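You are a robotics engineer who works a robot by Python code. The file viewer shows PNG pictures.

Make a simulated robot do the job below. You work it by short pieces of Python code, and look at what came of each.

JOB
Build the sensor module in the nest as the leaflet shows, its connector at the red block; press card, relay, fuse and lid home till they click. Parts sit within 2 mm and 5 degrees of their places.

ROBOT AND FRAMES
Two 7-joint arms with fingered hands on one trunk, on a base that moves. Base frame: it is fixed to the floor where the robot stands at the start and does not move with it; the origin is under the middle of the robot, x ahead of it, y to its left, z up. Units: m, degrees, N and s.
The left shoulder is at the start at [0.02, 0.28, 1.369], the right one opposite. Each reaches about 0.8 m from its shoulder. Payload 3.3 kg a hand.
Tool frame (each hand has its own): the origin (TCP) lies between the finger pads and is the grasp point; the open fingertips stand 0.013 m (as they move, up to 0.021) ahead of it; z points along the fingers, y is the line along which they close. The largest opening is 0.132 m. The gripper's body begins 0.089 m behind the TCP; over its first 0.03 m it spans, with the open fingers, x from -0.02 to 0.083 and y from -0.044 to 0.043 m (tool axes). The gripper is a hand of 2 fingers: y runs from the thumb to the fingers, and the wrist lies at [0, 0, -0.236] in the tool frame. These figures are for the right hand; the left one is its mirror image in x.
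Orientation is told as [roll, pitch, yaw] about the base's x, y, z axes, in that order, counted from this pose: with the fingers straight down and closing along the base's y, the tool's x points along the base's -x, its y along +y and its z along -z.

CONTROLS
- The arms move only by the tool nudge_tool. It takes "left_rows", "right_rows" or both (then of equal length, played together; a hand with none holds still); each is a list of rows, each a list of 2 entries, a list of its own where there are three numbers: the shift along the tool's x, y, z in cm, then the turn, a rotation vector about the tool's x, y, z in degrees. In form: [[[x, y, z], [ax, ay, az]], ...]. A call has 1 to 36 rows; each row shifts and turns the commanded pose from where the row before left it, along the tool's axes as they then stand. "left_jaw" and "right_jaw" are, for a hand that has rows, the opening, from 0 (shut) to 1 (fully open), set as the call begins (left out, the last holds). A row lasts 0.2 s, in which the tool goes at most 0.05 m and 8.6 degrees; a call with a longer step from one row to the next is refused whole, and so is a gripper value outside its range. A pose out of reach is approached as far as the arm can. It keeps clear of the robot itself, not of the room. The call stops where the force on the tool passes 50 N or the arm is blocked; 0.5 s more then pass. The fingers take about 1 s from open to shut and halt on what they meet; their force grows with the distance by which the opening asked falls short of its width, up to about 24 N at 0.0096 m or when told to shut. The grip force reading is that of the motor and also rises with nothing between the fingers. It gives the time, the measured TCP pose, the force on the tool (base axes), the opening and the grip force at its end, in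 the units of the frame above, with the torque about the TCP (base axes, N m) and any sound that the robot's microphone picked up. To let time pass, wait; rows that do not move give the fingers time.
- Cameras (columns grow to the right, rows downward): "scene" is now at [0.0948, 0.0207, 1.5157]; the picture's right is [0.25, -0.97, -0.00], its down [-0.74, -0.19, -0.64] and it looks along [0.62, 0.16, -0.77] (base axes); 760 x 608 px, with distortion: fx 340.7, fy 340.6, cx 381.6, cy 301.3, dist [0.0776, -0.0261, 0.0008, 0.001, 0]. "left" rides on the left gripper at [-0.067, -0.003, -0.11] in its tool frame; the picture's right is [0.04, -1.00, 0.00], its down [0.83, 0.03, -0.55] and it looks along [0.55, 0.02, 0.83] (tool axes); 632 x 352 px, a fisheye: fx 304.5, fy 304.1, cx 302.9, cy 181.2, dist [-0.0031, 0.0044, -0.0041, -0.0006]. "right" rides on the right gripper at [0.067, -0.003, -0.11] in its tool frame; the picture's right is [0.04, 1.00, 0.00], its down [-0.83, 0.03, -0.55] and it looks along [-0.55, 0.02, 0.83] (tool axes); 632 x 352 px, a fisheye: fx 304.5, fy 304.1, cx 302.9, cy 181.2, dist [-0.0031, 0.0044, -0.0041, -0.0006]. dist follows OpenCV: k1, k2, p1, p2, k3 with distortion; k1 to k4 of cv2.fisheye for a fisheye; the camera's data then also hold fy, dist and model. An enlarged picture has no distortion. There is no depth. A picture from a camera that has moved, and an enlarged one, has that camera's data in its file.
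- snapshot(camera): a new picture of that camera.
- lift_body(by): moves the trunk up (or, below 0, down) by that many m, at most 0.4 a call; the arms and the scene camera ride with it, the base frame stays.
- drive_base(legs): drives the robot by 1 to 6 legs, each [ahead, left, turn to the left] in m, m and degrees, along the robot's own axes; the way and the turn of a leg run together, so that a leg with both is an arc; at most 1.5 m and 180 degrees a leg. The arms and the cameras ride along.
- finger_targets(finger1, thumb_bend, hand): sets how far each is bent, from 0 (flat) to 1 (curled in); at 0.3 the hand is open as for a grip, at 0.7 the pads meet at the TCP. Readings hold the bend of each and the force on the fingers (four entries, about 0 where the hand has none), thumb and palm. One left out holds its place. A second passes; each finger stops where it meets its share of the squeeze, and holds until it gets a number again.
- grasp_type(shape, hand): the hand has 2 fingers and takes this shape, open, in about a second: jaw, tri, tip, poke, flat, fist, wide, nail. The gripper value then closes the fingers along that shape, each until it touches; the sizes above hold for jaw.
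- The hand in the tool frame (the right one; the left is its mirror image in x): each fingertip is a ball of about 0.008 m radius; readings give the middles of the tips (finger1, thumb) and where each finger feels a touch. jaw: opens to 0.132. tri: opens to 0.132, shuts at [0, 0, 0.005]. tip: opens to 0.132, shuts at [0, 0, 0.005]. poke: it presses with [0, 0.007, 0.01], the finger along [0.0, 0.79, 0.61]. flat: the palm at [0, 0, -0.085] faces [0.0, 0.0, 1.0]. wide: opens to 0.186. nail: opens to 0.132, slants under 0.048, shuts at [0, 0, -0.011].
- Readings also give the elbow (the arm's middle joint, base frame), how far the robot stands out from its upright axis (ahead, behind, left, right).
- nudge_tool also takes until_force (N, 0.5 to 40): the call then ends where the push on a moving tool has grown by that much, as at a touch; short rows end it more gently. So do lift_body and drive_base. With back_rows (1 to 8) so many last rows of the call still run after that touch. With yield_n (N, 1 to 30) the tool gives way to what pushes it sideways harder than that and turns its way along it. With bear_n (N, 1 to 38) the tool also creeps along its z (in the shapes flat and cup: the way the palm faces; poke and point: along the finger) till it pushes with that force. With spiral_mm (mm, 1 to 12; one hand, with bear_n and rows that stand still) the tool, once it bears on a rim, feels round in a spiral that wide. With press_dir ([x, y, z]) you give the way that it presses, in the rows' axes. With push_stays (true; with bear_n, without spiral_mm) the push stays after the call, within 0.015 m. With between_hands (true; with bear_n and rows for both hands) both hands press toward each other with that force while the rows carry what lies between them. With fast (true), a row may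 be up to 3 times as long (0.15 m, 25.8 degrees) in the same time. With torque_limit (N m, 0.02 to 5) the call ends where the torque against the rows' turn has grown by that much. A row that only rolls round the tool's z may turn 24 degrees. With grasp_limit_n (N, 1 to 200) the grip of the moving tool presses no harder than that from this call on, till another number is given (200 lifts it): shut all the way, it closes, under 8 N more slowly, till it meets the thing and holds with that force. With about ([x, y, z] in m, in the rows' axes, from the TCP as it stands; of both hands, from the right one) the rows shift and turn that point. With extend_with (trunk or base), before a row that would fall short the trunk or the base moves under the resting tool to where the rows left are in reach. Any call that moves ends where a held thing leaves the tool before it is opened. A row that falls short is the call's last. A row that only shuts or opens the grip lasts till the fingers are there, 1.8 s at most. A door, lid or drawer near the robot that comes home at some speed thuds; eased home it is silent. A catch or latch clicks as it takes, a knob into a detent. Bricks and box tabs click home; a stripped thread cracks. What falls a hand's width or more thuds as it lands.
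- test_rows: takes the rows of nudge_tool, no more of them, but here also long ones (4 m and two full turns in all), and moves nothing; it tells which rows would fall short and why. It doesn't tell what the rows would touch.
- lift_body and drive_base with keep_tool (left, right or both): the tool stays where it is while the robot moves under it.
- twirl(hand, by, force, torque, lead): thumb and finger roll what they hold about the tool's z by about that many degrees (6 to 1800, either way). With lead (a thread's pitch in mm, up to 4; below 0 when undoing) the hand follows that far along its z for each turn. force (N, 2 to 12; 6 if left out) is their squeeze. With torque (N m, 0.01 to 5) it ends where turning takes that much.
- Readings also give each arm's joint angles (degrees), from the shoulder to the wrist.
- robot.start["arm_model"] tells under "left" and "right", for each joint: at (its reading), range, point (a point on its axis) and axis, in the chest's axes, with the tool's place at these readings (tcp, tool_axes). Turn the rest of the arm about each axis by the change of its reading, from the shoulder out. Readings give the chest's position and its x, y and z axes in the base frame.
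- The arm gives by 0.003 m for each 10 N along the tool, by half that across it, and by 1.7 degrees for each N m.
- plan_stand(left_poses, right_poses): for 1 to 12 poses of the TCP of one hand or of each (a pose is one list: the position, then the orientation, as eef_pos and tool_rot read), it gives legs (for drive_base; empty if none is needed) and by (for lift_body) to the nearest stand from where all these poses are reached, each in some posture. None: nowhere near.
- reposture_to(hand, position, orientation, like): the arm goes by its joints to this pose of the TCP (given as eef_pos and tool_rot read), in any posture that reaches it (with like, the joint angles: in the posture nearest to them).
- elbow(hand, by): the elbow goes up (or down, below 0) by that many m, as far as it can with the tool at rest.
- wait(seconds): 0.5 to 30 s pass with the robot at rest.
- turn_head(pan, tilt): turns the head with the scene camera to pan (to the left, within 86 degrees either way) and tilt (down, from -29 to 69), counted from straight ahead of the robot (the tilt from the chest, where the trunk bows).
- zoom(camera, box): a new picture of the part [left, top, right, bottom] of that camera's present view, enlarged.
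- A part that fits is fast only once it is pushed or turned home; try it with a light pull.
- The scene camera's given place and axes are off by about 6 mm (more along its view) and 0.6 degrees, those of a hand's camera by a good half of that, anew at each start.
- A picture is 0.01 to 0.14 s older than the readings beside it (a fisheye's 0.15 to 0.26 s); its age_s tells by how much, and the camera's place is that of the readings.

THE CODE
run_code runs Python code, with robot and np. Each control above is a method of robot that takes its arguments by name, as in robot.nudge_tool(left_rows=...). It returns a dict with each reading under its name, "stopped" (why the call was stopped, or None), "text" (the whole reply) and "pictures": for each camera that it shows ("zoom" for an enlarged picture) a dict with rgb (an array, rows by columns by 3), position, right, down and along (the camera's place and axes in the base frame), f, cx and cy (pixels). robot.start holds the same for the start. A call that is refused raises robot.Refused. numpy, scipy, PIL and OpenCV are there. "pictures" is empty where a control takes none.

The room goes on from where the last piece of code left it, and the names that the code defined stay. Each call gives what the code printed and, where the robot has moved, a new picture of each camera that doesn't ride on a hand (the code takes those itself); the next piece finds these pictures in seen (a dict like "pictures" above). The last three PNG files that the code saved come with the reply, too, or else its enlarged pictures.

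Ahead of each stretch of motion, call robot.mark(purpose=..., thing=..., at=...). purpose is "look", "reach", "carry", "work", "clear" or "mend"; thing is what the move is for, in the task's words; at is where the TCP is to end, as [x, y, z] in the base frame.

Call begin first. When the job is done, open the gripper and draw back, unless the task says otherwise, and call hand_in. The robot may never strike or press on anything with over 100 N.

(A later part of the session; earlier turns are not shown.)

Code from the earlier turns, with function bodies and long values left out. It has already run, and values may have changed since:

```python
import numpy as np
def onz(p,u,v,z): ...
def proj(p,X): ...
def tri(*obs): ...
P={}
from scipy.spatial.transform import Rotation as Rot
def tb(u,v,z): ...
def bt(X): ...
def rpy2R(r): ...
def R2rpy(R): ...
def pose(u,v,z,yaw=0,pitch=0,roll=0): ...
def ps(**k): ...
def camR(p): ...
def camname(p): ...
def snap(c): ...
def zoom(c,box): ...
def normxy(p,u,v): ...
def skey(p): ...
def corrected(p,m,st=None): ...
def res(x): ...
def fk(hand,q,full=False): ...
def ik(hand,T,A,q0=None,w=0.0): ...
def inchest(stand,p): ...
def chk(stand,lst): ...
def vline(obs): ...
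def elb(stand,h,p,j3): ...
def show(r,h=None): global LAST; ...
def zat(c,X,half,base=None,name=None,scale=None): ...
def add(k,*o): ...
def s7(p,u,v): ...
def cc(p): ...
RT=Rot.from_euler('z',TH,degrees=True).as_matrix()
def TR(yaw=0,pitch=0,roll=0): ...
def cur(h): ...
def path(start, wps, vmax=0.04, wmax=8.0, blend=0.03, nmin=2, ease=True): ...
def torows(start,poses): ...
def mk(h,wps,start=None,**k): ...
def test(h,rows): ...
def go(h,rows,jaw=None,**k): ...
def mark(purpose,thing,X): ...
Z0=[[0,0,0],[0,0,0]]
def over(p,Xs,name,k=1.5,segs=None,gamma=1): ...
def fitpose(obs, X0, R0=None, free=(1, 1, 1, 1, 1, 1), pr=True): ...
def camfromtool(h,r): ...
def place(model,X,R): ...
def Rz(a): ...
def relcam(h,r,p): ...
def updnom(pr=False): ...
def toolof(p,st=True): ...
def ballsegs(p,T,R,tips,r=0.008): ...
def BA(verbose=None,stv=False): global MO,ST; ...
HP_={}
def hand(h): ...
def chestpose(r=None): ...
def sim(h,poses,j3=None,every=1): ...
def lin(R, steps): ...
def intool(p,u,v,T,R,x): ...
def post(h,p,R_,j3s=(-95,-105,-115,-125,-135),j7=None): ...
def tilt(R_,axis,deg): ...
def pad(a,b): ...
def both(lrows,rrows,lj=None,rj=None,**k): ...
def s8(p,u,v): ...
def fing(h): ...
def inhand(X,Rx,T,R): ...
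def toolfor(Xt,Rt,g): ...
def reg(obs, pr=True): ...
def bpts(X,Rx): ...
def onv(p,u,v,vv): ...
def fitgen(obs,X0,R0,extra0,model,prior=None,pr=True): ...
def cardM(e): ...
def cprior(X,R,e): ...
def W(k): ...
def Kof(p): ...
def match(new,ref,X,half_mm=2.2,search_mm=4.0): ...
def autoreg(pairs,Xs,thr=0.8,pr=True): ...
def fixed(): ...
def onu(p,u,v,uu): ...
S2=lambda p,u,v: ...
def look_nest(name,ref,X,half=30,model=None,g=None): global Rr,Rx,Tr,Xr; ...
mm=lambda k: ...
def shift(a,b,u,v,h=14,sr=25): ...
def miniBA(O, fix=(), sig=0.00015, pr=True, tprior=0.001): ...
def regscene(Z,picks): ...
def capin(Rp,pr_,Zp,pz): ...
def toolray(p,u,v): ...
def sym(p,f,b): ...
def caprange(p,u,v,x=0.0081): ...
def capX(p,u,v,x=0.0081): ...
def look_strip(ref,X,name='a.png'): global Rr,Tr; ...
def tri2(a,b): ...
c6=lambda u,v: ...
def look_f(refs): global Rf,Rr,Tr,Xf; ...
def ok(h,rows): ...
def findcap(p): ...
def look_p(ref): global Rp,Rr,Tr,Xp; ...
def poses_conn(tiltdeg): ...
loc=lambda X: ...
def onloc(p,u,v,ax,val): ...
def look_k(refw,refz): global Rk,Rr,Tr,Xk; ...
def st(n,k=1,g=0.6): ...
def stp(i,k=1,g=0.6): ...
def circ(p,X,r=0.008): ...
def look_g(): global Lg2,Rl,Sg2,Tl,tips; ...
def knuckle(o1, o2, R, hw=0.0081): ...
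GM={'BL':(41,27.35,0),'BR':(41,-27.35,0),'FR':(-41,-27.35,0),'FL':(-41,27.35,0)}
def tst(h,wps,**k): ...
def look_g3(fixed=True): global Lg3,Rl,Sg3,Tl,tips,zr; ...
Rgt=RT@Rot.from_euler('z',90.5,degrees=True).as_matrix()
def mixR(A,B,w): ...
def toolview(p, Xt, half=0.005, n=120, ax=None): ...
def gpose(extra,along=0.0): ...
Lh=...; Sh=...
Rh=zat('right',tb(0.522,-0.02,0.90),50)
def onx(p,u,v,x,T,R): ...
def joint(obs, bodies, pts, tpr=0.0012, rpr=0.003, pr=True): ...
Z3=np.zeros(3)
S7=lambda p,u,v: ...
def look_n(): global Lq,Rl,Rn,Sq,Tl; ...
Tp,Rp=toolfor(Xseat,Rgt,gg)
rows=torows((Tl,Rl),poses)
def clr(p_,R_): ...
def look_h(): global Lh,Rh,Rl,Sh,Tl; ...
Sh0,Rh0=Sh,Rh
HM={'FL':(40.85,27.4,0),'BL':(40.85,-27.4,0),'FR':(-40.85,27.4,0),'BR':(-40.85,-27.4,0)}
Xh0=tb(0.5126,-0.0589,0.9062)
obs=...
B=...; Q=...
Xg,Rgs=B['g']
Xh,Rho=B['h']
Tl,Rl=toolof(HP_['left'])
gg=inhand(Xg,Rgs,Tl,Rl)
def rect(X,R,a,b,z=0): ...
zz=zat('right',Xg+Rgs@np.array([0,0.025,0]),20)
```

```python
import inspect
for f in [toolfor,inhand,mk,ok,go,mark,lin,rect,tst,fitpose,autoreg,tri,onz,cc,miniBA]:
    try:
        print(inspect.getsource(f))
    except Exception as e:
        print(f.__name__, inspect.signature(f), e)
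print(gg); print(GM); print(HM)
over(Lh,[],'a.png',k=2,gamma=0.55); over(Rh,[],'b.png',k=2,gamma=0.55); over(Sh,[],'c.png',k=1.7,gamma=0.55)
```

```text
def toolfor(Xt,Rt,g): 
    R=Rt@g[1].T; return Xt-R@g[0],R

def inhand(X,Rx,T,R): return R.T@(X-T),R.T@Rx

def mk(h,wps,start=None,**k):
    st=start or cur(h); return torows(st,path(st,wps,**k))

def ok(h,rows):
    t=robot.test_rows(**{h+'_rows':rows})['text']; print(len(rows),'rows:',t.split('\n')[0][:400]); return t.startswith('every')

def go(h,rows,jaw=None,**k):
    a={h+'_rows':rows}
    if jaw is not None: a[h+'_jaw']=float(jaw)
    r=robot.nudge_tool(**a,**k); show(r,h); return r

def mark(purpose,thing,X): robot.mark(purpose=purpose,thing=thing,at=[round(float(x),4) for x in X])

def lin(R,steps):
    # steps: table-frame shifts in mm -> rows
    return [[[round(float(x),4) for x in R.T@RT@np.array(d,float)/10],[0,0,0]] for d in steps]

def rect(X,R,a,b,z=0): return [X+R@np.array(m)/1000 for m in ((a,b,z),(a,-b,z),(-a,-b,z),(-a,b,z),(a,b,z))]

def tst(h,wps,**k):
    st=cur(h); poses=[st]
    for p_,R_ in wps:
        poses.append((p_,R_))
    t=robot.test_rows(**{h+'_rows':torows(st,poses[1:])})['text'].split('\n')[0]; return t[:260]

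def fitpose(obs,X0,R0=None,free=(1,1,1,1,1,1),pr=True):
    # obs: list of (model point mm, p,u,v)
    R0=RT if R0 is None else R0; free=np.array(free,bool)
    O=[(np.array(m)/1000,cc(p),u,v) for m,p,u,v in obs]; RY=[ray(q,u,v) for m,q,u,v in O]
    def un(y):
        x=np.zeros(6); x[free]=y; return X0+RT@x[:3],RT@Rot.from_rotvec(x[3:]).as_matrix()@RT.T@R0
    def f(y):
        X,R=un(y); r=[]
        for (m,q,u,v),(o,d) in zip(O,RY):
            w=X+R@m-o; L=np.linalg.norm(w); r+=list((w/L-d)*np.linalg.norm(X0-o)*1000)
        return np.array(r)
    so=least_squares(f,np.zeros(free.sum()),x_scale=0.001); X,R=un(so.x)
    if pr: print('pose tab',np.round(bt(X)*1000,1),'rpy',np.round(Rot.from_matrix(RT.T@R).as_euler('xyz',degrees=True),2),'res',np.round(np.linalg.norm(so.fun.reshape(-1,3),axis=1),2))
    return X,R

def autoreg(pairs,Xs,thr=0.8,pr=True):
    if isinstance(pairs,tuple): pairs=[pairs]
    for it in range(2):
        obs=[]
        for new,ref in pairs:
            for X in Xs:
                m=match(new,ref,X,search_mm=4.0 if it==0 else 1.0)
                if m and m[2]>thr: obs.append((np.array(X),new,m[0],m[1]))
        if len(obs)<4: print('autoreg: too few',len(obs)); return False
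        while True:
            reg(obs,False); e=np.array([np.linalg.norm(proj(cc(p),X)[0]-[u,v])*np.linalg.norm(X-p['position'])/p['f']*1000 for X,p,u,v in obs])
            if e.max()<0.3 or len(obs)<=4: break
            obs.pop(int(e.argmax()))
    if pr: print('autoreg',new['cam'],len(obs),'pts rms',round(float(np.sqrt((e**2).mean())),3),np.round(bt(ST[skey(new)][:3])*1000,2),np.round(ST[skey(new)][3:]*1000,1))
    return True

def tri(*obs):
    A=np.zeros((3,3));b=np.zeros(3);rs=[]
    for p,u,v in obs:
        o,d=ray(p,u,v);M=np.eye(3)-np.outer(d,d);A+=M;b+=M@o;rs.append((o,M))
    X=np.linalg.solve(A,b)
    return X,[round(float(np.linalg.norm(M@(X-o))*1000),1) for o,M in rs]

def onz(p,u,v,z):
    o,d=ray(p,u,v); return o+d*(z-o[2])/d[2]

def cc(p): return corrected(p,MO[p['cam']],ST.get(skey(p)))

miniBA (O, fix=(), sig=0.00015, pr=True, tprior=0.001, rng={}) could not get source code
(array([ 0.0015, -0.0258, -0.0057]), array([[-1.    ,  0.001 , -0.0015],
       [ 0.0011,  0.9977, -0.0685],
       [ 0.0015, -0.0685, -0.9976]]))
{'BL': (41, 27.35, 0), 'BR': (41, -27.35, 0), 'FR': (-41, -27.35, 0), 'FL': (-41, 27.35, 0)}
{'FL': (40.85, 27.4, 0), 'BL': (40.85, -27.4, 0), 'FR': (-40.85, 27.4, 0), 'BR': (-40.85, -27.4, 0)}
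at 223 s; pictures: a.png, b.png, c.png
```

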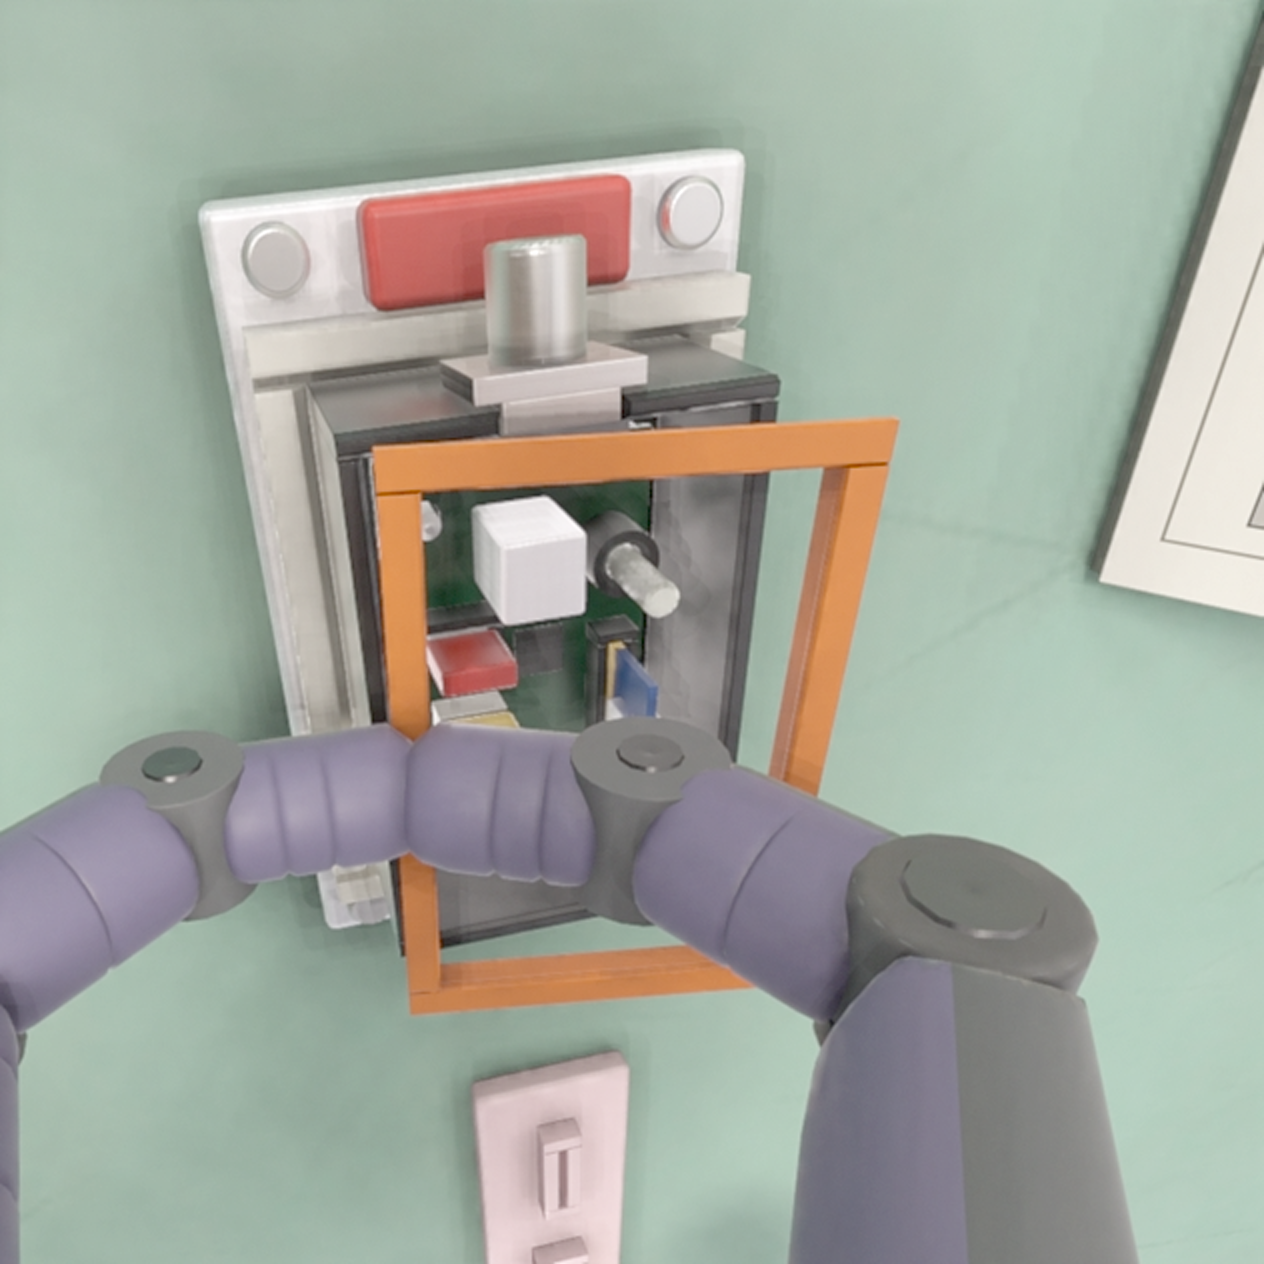

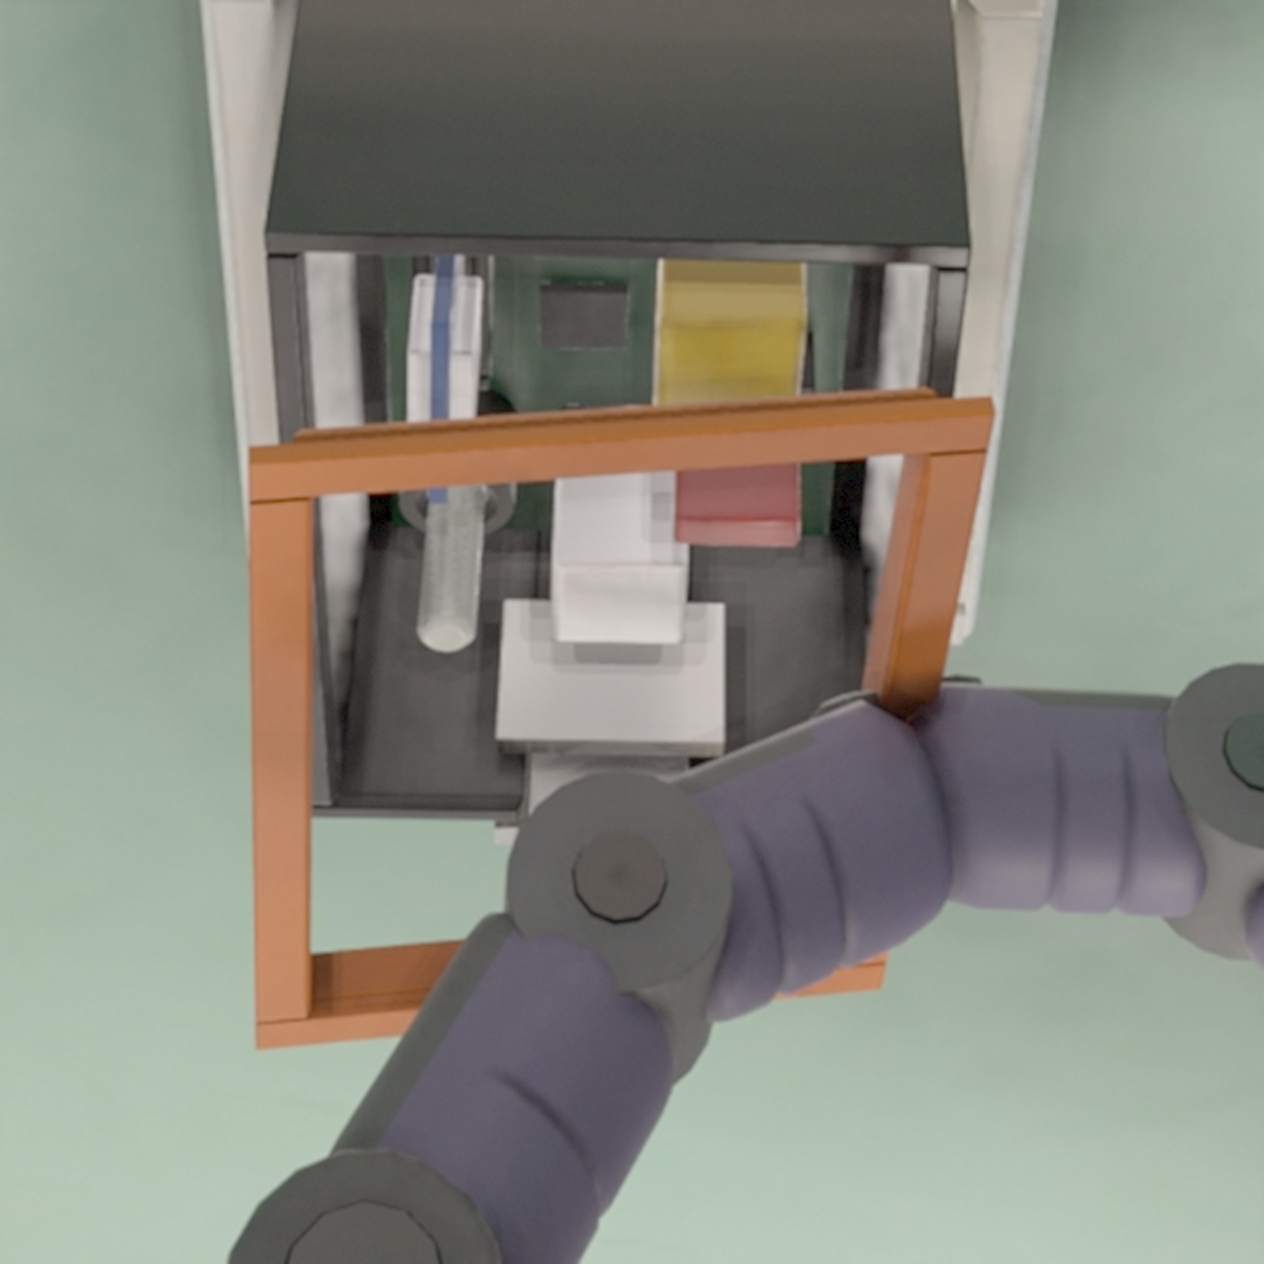

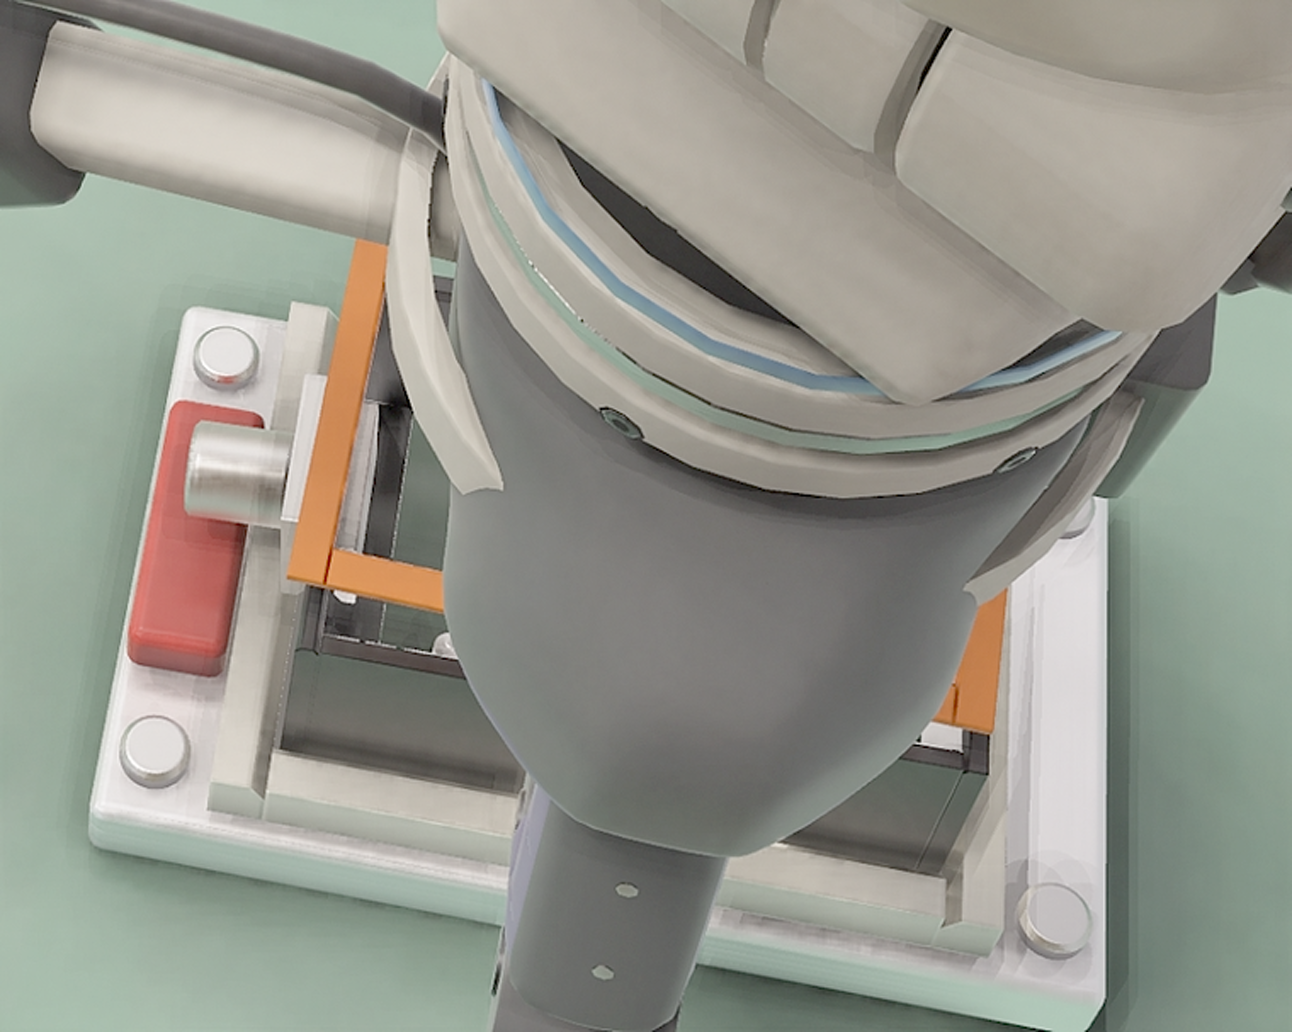

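```python
Xt=Xh+np.array([0,0,0.0015+0.0068]); Tt,Rt_=toolfor(Xt,Rho,gg)
print(bt(Tt)*1000,Rot.from_matrix(RT.T@Rt_).as_euler('xyz',degrees=True),bt(Tl)*1000)
rows=mk('left',[(Tt,Rt_)],start=(Tl,Rl),vmax=0.004,wmax=2.5)+[Z0]*3
print(rows)
if ok('left',rows):
    mark('carry','gasket',Tt)
    go('left',rows,until_force=3); fing('left')
    Lh1,Rh1,Sh1=Lh,Rh,Sh
    look_h()
```

```text
[487.5803 -57.3282 907.0295] [-176.0817   -0.3099  -89.5115] [489.152  -55.5055 912.765 ]
[[[0.015, 0.0213, 0.0431], [-0.615, -0.016, -0.194]], [[0.038, 0.0529, 0.1099], [-1.561, -0.042, -0.492]], [[0.0391, 0.0522, 0.1158], [-1.624, -0.043, -0.512]], [[0.0387, 0.0493, 0.1172], [-1.624, -0.043, -0.512]], [[0.0369, 0.0445, 0.1139], [-1.561, -0.042, -0.492]], [[0.0144, 0.0164, 0.0453], [-0.615, -0.016, -0.194]], [[0, 0, 0], [0, 0, 0]], [[0, 0, 0], [0, 0, 0]], [[0, 0, 0], [0, 0, 0]]]
9 rows: every row is in reach
t 224.8 stopped: None
  left tab [ 0.4873 -0.0571  0.9084] rot [-3.8   0.   90.55] F [-0.2, 0.3, 0.0] M [0.01, 0.02, -0.03] w 0.0 gf 5.0
    q [115.9, -12.8, -104.0, 97.0, -69.4, 17.0, 24.2] elbow [0.4698 0.1407 1.2734] tips [[0.0, 0.0038, -0.0112], [-0.0004, -0.0052, -0.0123]]
   ["left joints allow a turn about the tool's z of: [60.0, -150.0]", 'stops so far: 1']
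   chest [ 0.1872 -0.033   1.1652]
   fingers [0.0, 0.0, 0.0, 0.1, 0.0, 0.0] touch None meanF [0.4, -0.05, -0.03]
at 225 s; pictures: scene, a.png, b.png, c.png
```

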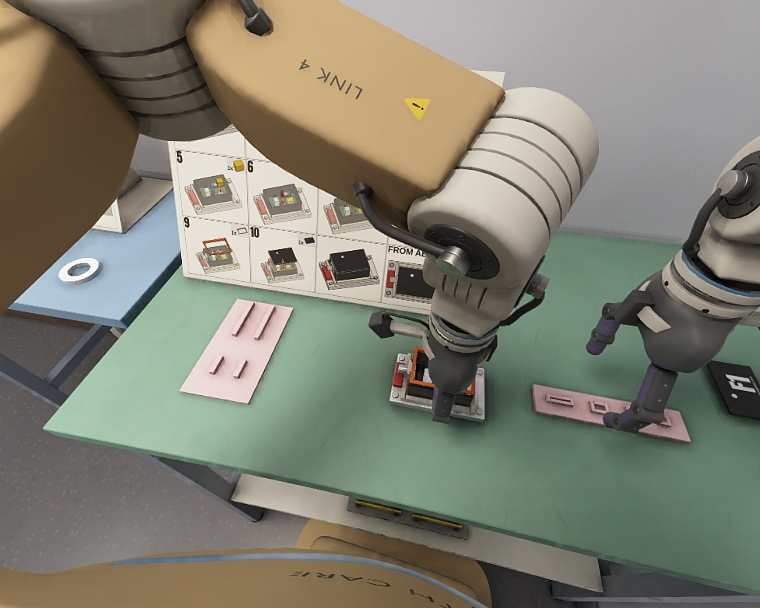

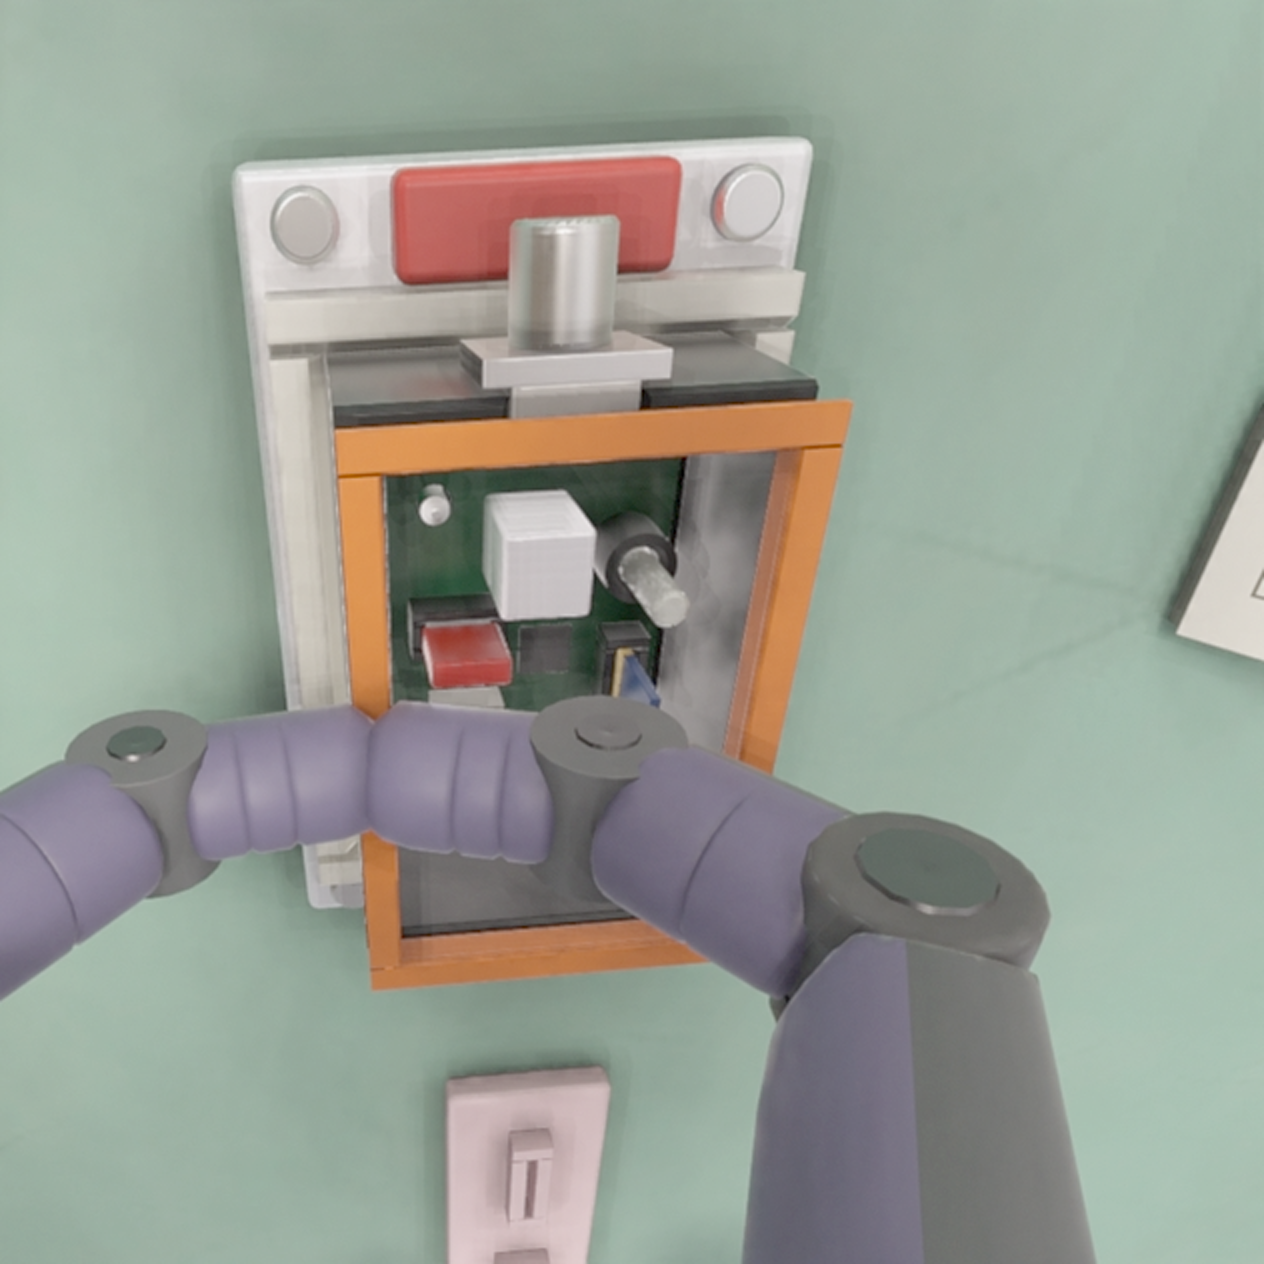

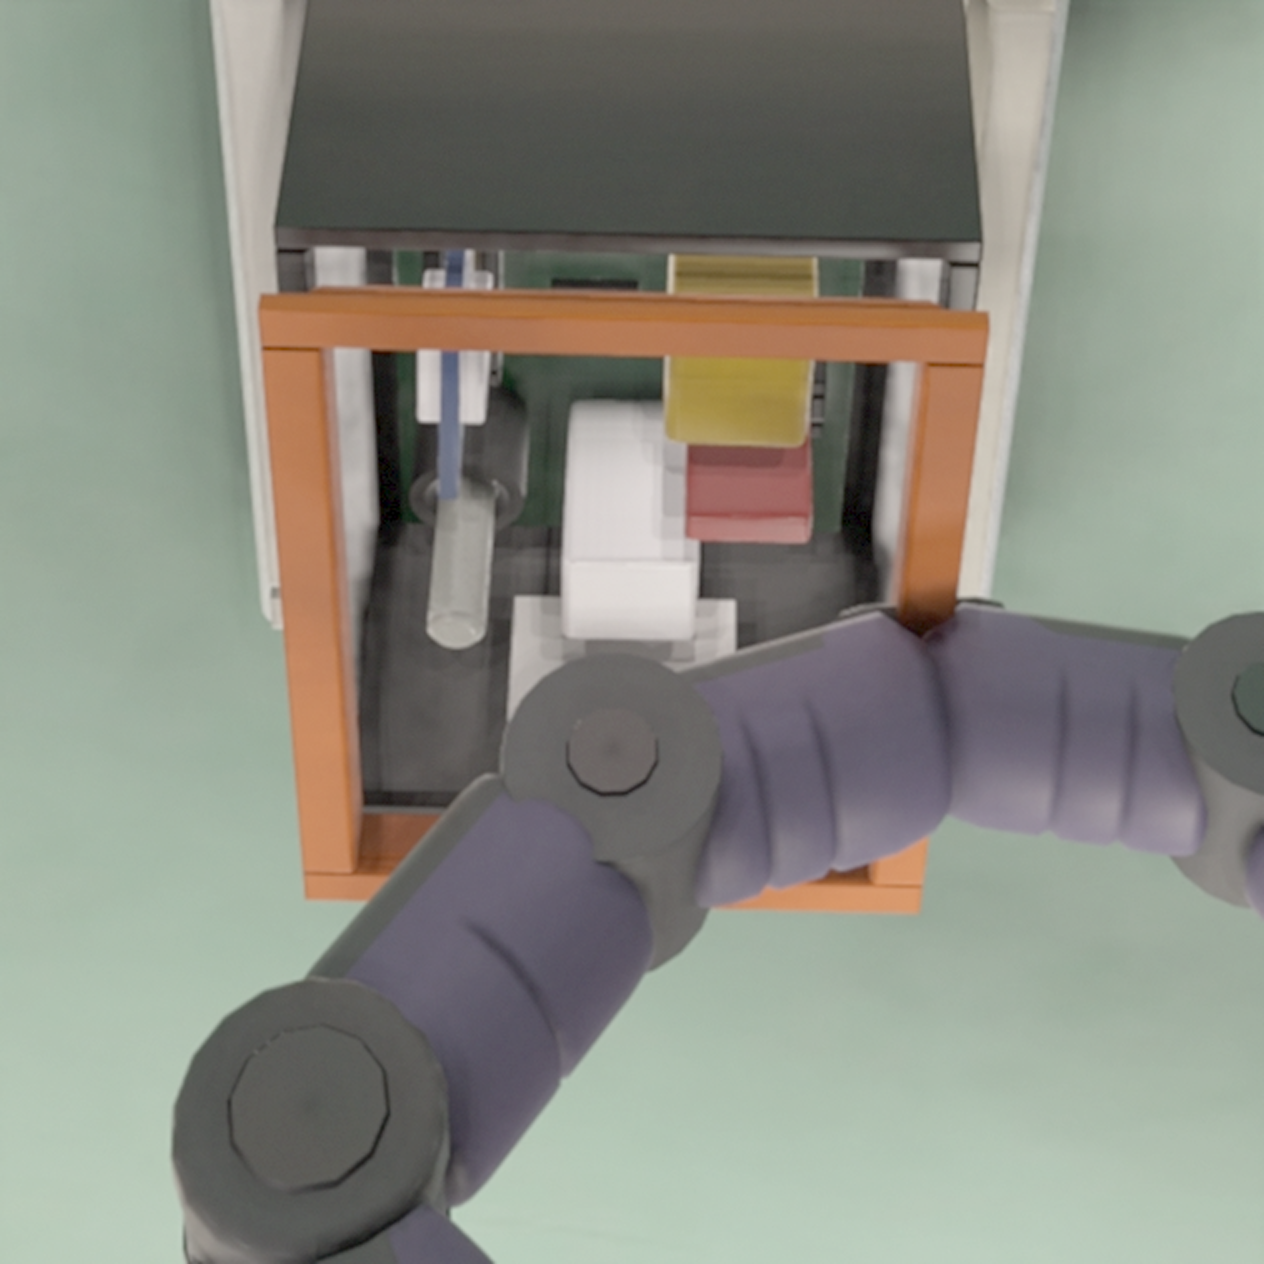

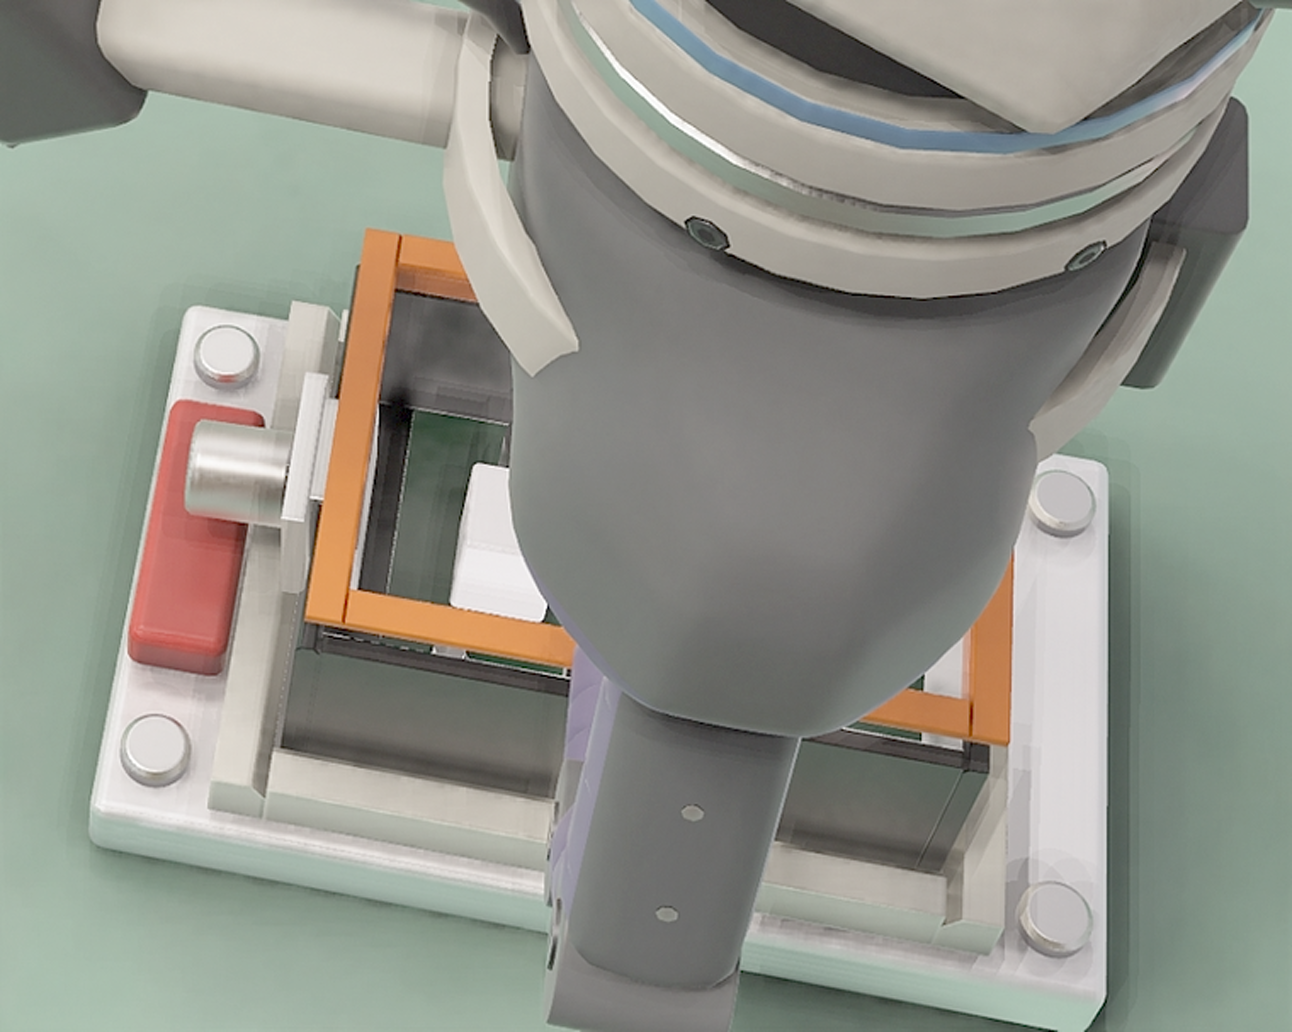

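```python
LF,LB,RB,RF=(41,27.35,0),(41,-27.35,0),(-41,-27.35,0),(-41,27.35,0)
hLF,hLB,hRB,hRF=HM['FL'],HM['BL'],HM['BR'],HM['FR']
obs=[('b','g',LF,*S2(Lh,336,431)),('b','g',LB,*S2(Lh,851,401)),('b','g',RF,*S2(Lh,373,989)),
     ('b','h',hLF,*S2(Lh,334,412)),('b','h',hLB,*S2(Lh,817,386)),
     ('b','g',RB,*S2(Rh,261,311)),('b','g',RF,*S2(Rh,988,327)),('b','g',LB,*S2(Rh,306,898)),('b','g',LF,*S2(Rh,920,912)),
     ('b','h',hRB,*S2(Rh,277,229)),('b','h',hRF,*S2(Rh,982,243)),
     ('b','g',LB,*S7(Sh,366,229)),('b','g',LF,*S7(Sh,306,620)),('b','g',RF,*S7(Sh,1008,741)),('b','h',hRF,*S7(Sh,988,771))]
NP=[]
def nestpts():
    return [k for k in P if 'screw' in k or 'nest' in k]
print(nestpts())
for new,ref in ((Lh,Lh1),(Rh,Rh1),(Sh,Sh1)):
    try: autoreg((new,ref),[P[k] for k in nestpts()]+rect(Xh,Rho,40.85,27.4)[:4])
    except Exception as e: print(e)
B,Q=joint(obs,{'g':(Xt,Rho),'h':(Xh,Rho)},{})
def rel(B):
    (Xa,Ra),(Xb,Rb)=B['g'],B['h']; print('rel',np.round(Rb.T@(Xa-Xb)*1000,2),np.round(Rot.from_matrix(Rb.T@Ra).as_euler('xyz',degrees=True),2))
rel(B)
sg=[rect(*B['g'],41,27.35),rect(*B['h'],40.85,27.4)]
over(Lh,[],'a.png',k=2,gamma=0.55,segs=sg); over(Rh,[],'b.png',k=2,gamma=0.55,segs=sg); over(Sh,[],'c.png',k=1.7,gamma=0.55,segs=sg)
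```

```text
['screwFL', 'screwBL', 'screwFR', 'screwBR']
autoreg left 4 pts rms 0.198 [ 0.38 -0.6  -1.3 ] [0.1 0.2 0.6]
autoreg: too few 2
autoreg scene 5 pts rms 0.101 [-0.42 -0.18  0.74] [ 0.4  0.1 -0.5]
res [0.15 0.12 0.07 0.04 0.19 0.05 0.05 0.22 0.25 0.14 0.14 0.23 0.34 0.08 0.2 ]
left [ 0.19 -0.05 -0.73] [1.2 0.3 0.1]
right [ 0.06 -0.14 -0.09] [-0.4 -1.9  0.4]
scene [-0.25  0.19  0.82] [-0.2  1.1 -0.3]
g [513.08 -59.06 913.9 ] [-0.07  0.46 90.61]
h [513.02 -58.78 905.93] [-0.23  0.31 90.5 ]
rel [-0.33 -0.09  7.97] [0.16 0.15 0.12]
at 225 s; pictures: a.png, b.png, c.png
```

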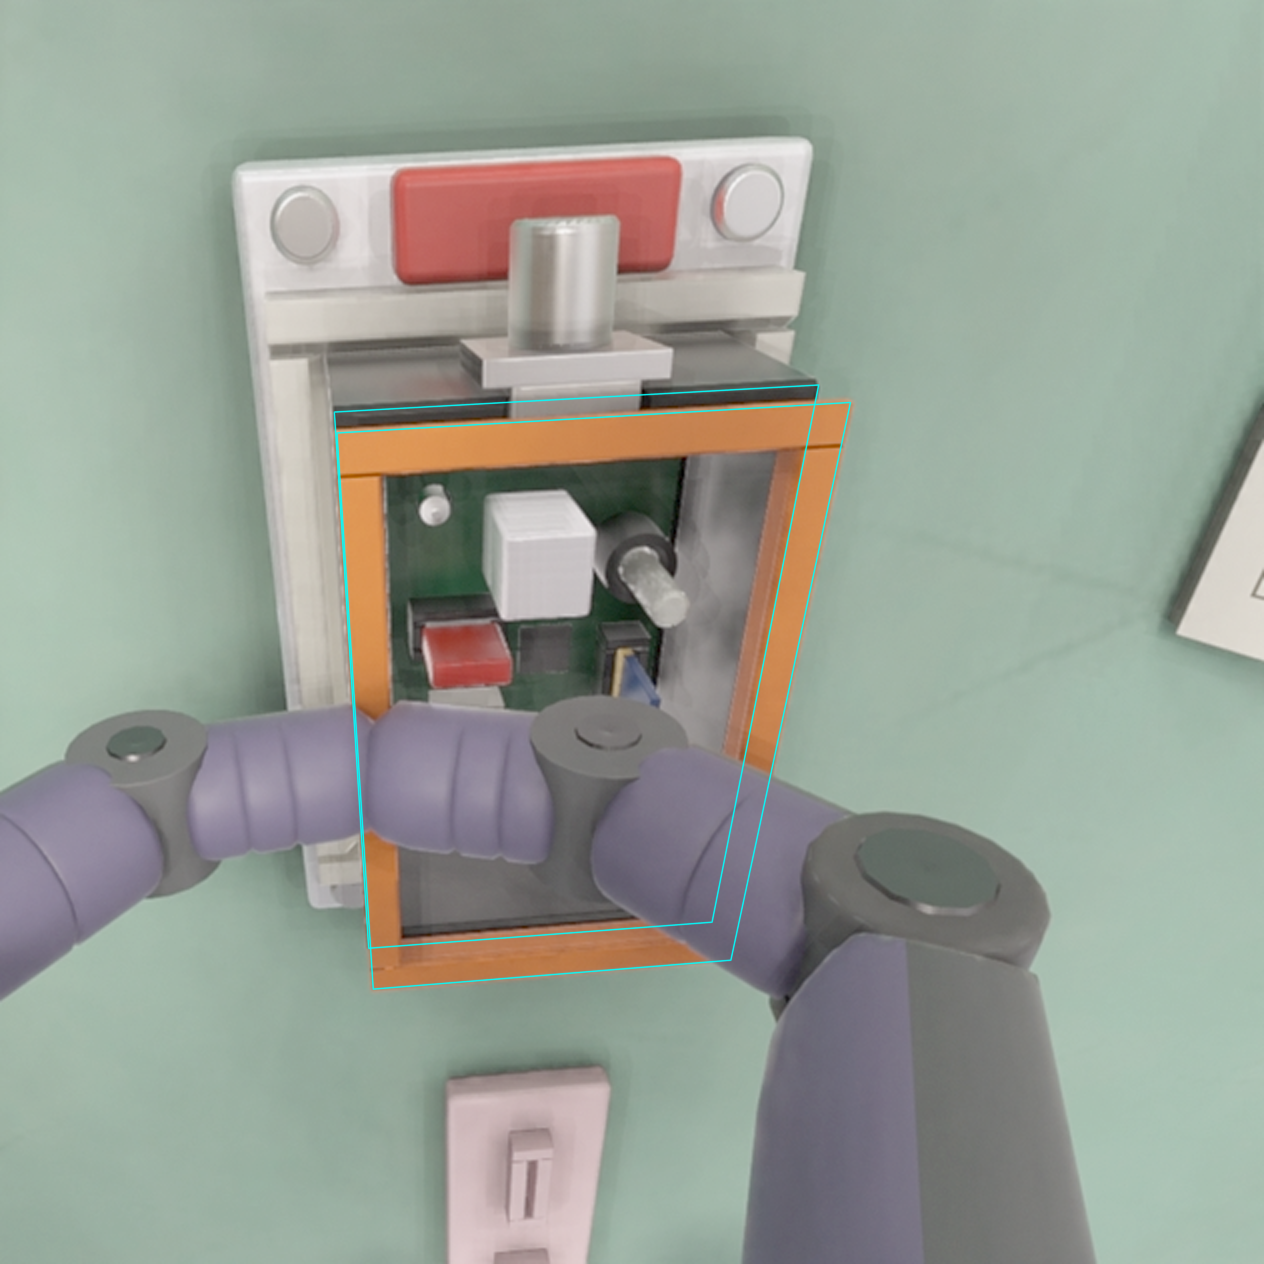

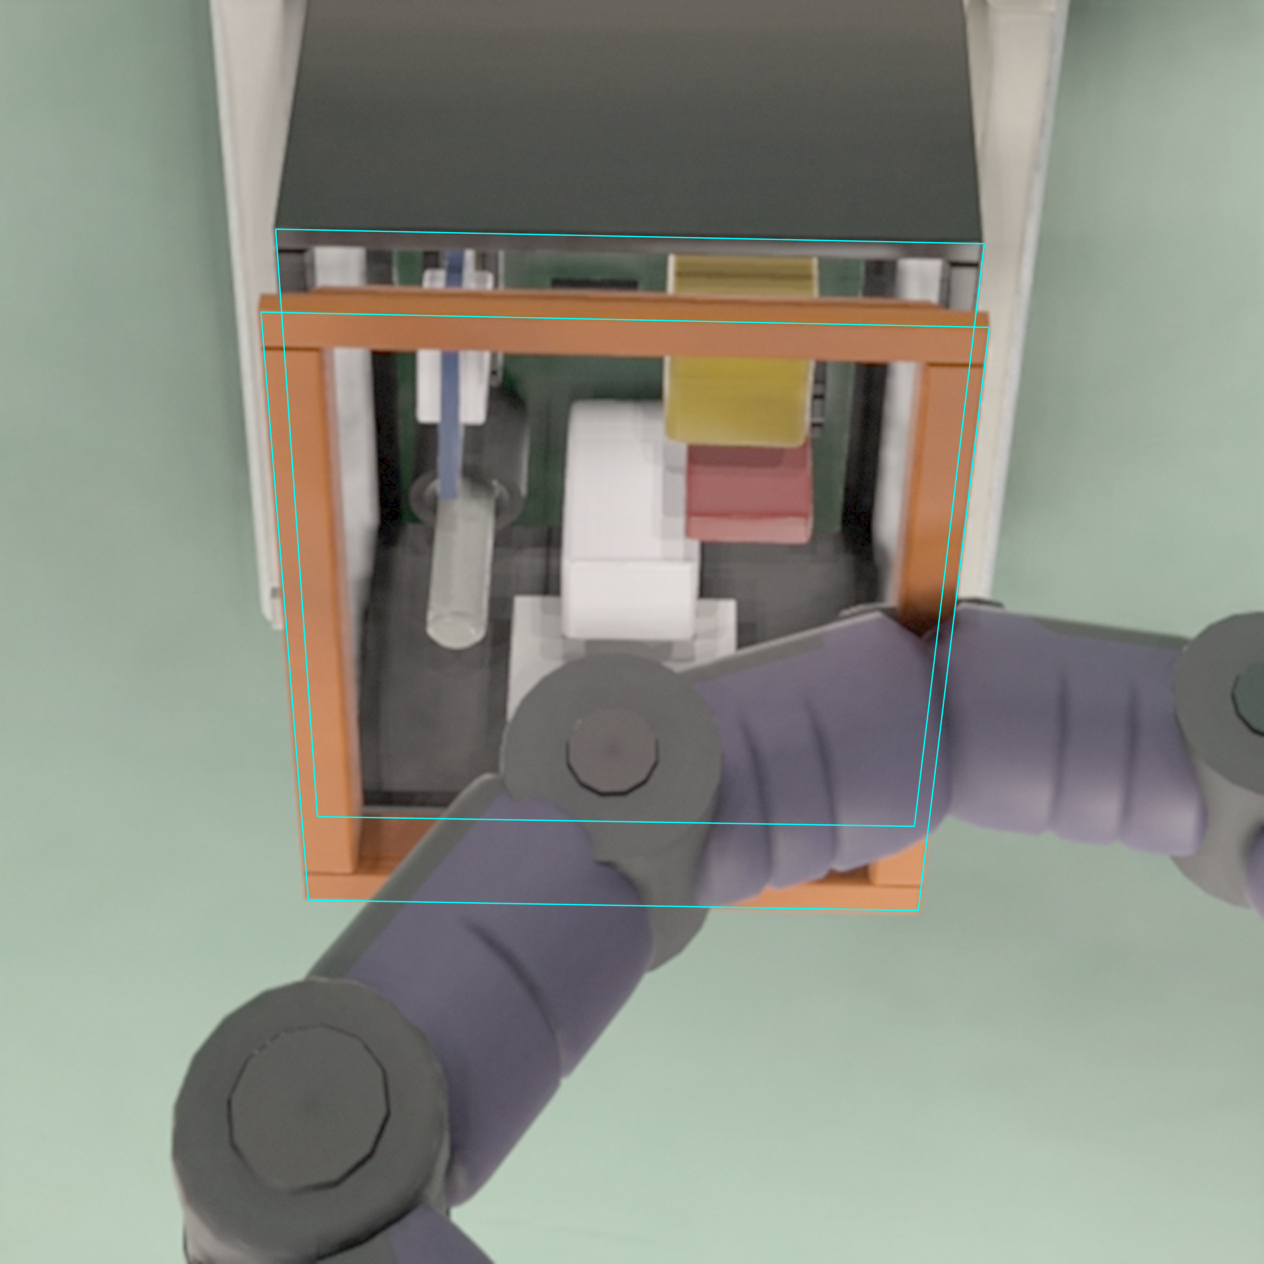

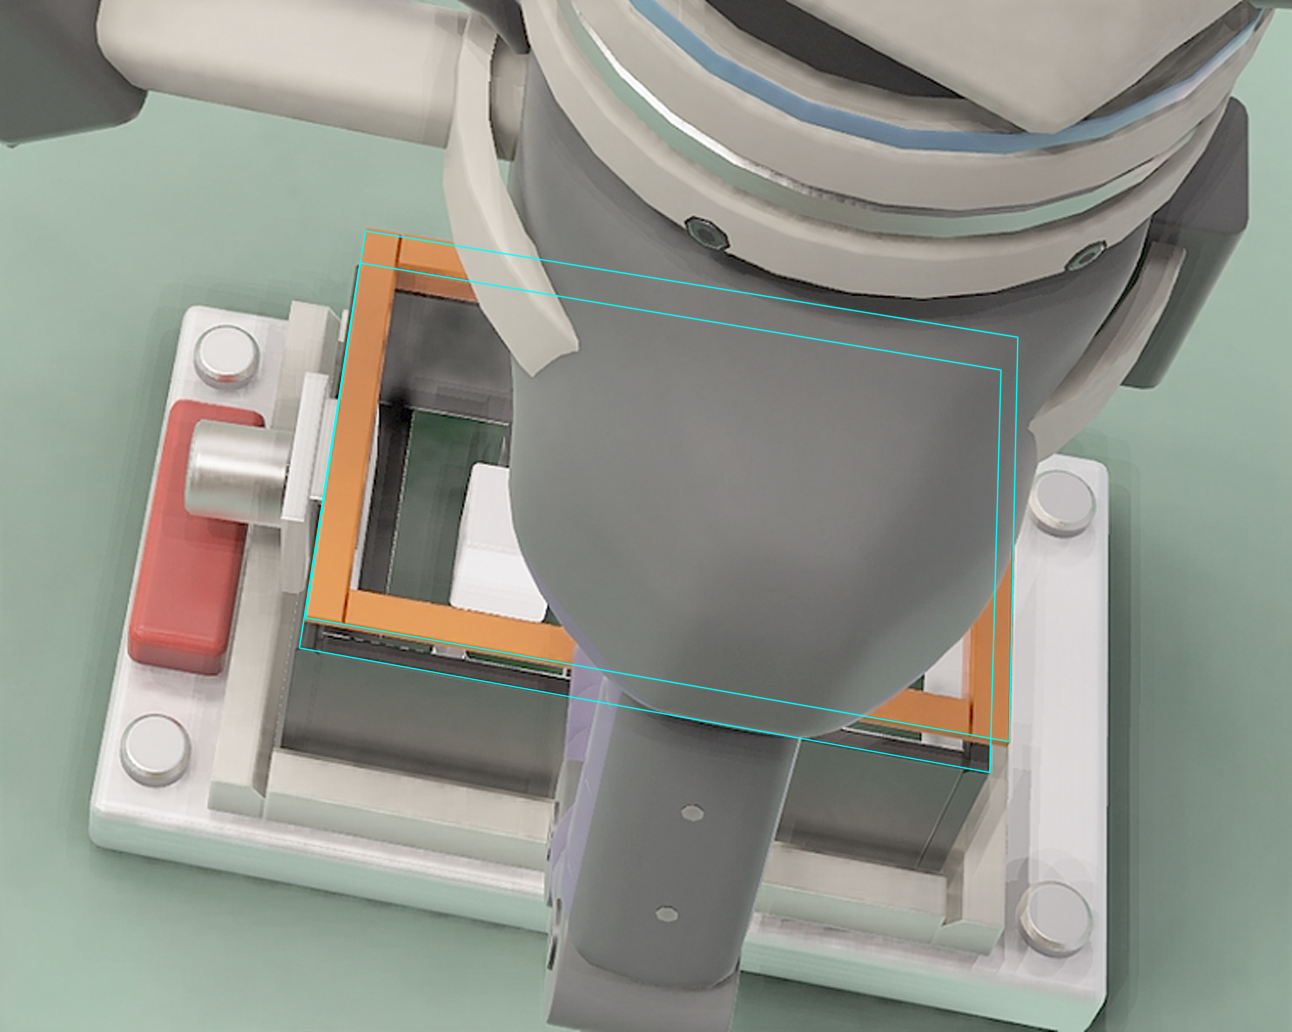

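```python
Xg,Rgs=B['g']; Xh2,Rho2=B['h']
Tl,Rl=toolof(HP_['left'])
rows=lin(Rl,[(0,0.15,-1.2),(0,0.15,-1.2),(0,0,-1.0),(0,0,-0.7),(0,0,-0.5),(0,0,-0.4)])+[Z0]*3
if ok('left',rows):
    go('left',rows,until_force=2); fing('left')
    Lh1,Rh1,Sh1=Lh,Rh,Sh
    look_h()
```

```text
9 rows: every row is in reach
t 226.8 stopped: None
  left tab [ 0.4874 -0.0571  0.903 ] rot [-3.8   0.   90.55] F [0.1, -0.3, -0.5] M [-0.02, 0.01, 0.05] w 0.0 gf 4.9
    q [115.3, -12.9, -104.4, 97.0, -69.2, 16.4, 24.1] elbow [0.4723 0.1438 1.2677] tips [[0.0, 0.0038, -0.0112], [-0.0004, -0.0052, -0.0123]]
   ["left joints allow a turn about the tool's z of: [50.0, -150.0]", 'stops so far: 1']
   chest [ 0.1872 -0.033   1.1652]
   fingers [0.0, 0.1, 0.1, 0.1, 0.0, 0.1] touch None meanF [0.26, -0.04, 0.0]
at 227 s; pictures: scene, a.png, b.png, c.png
```

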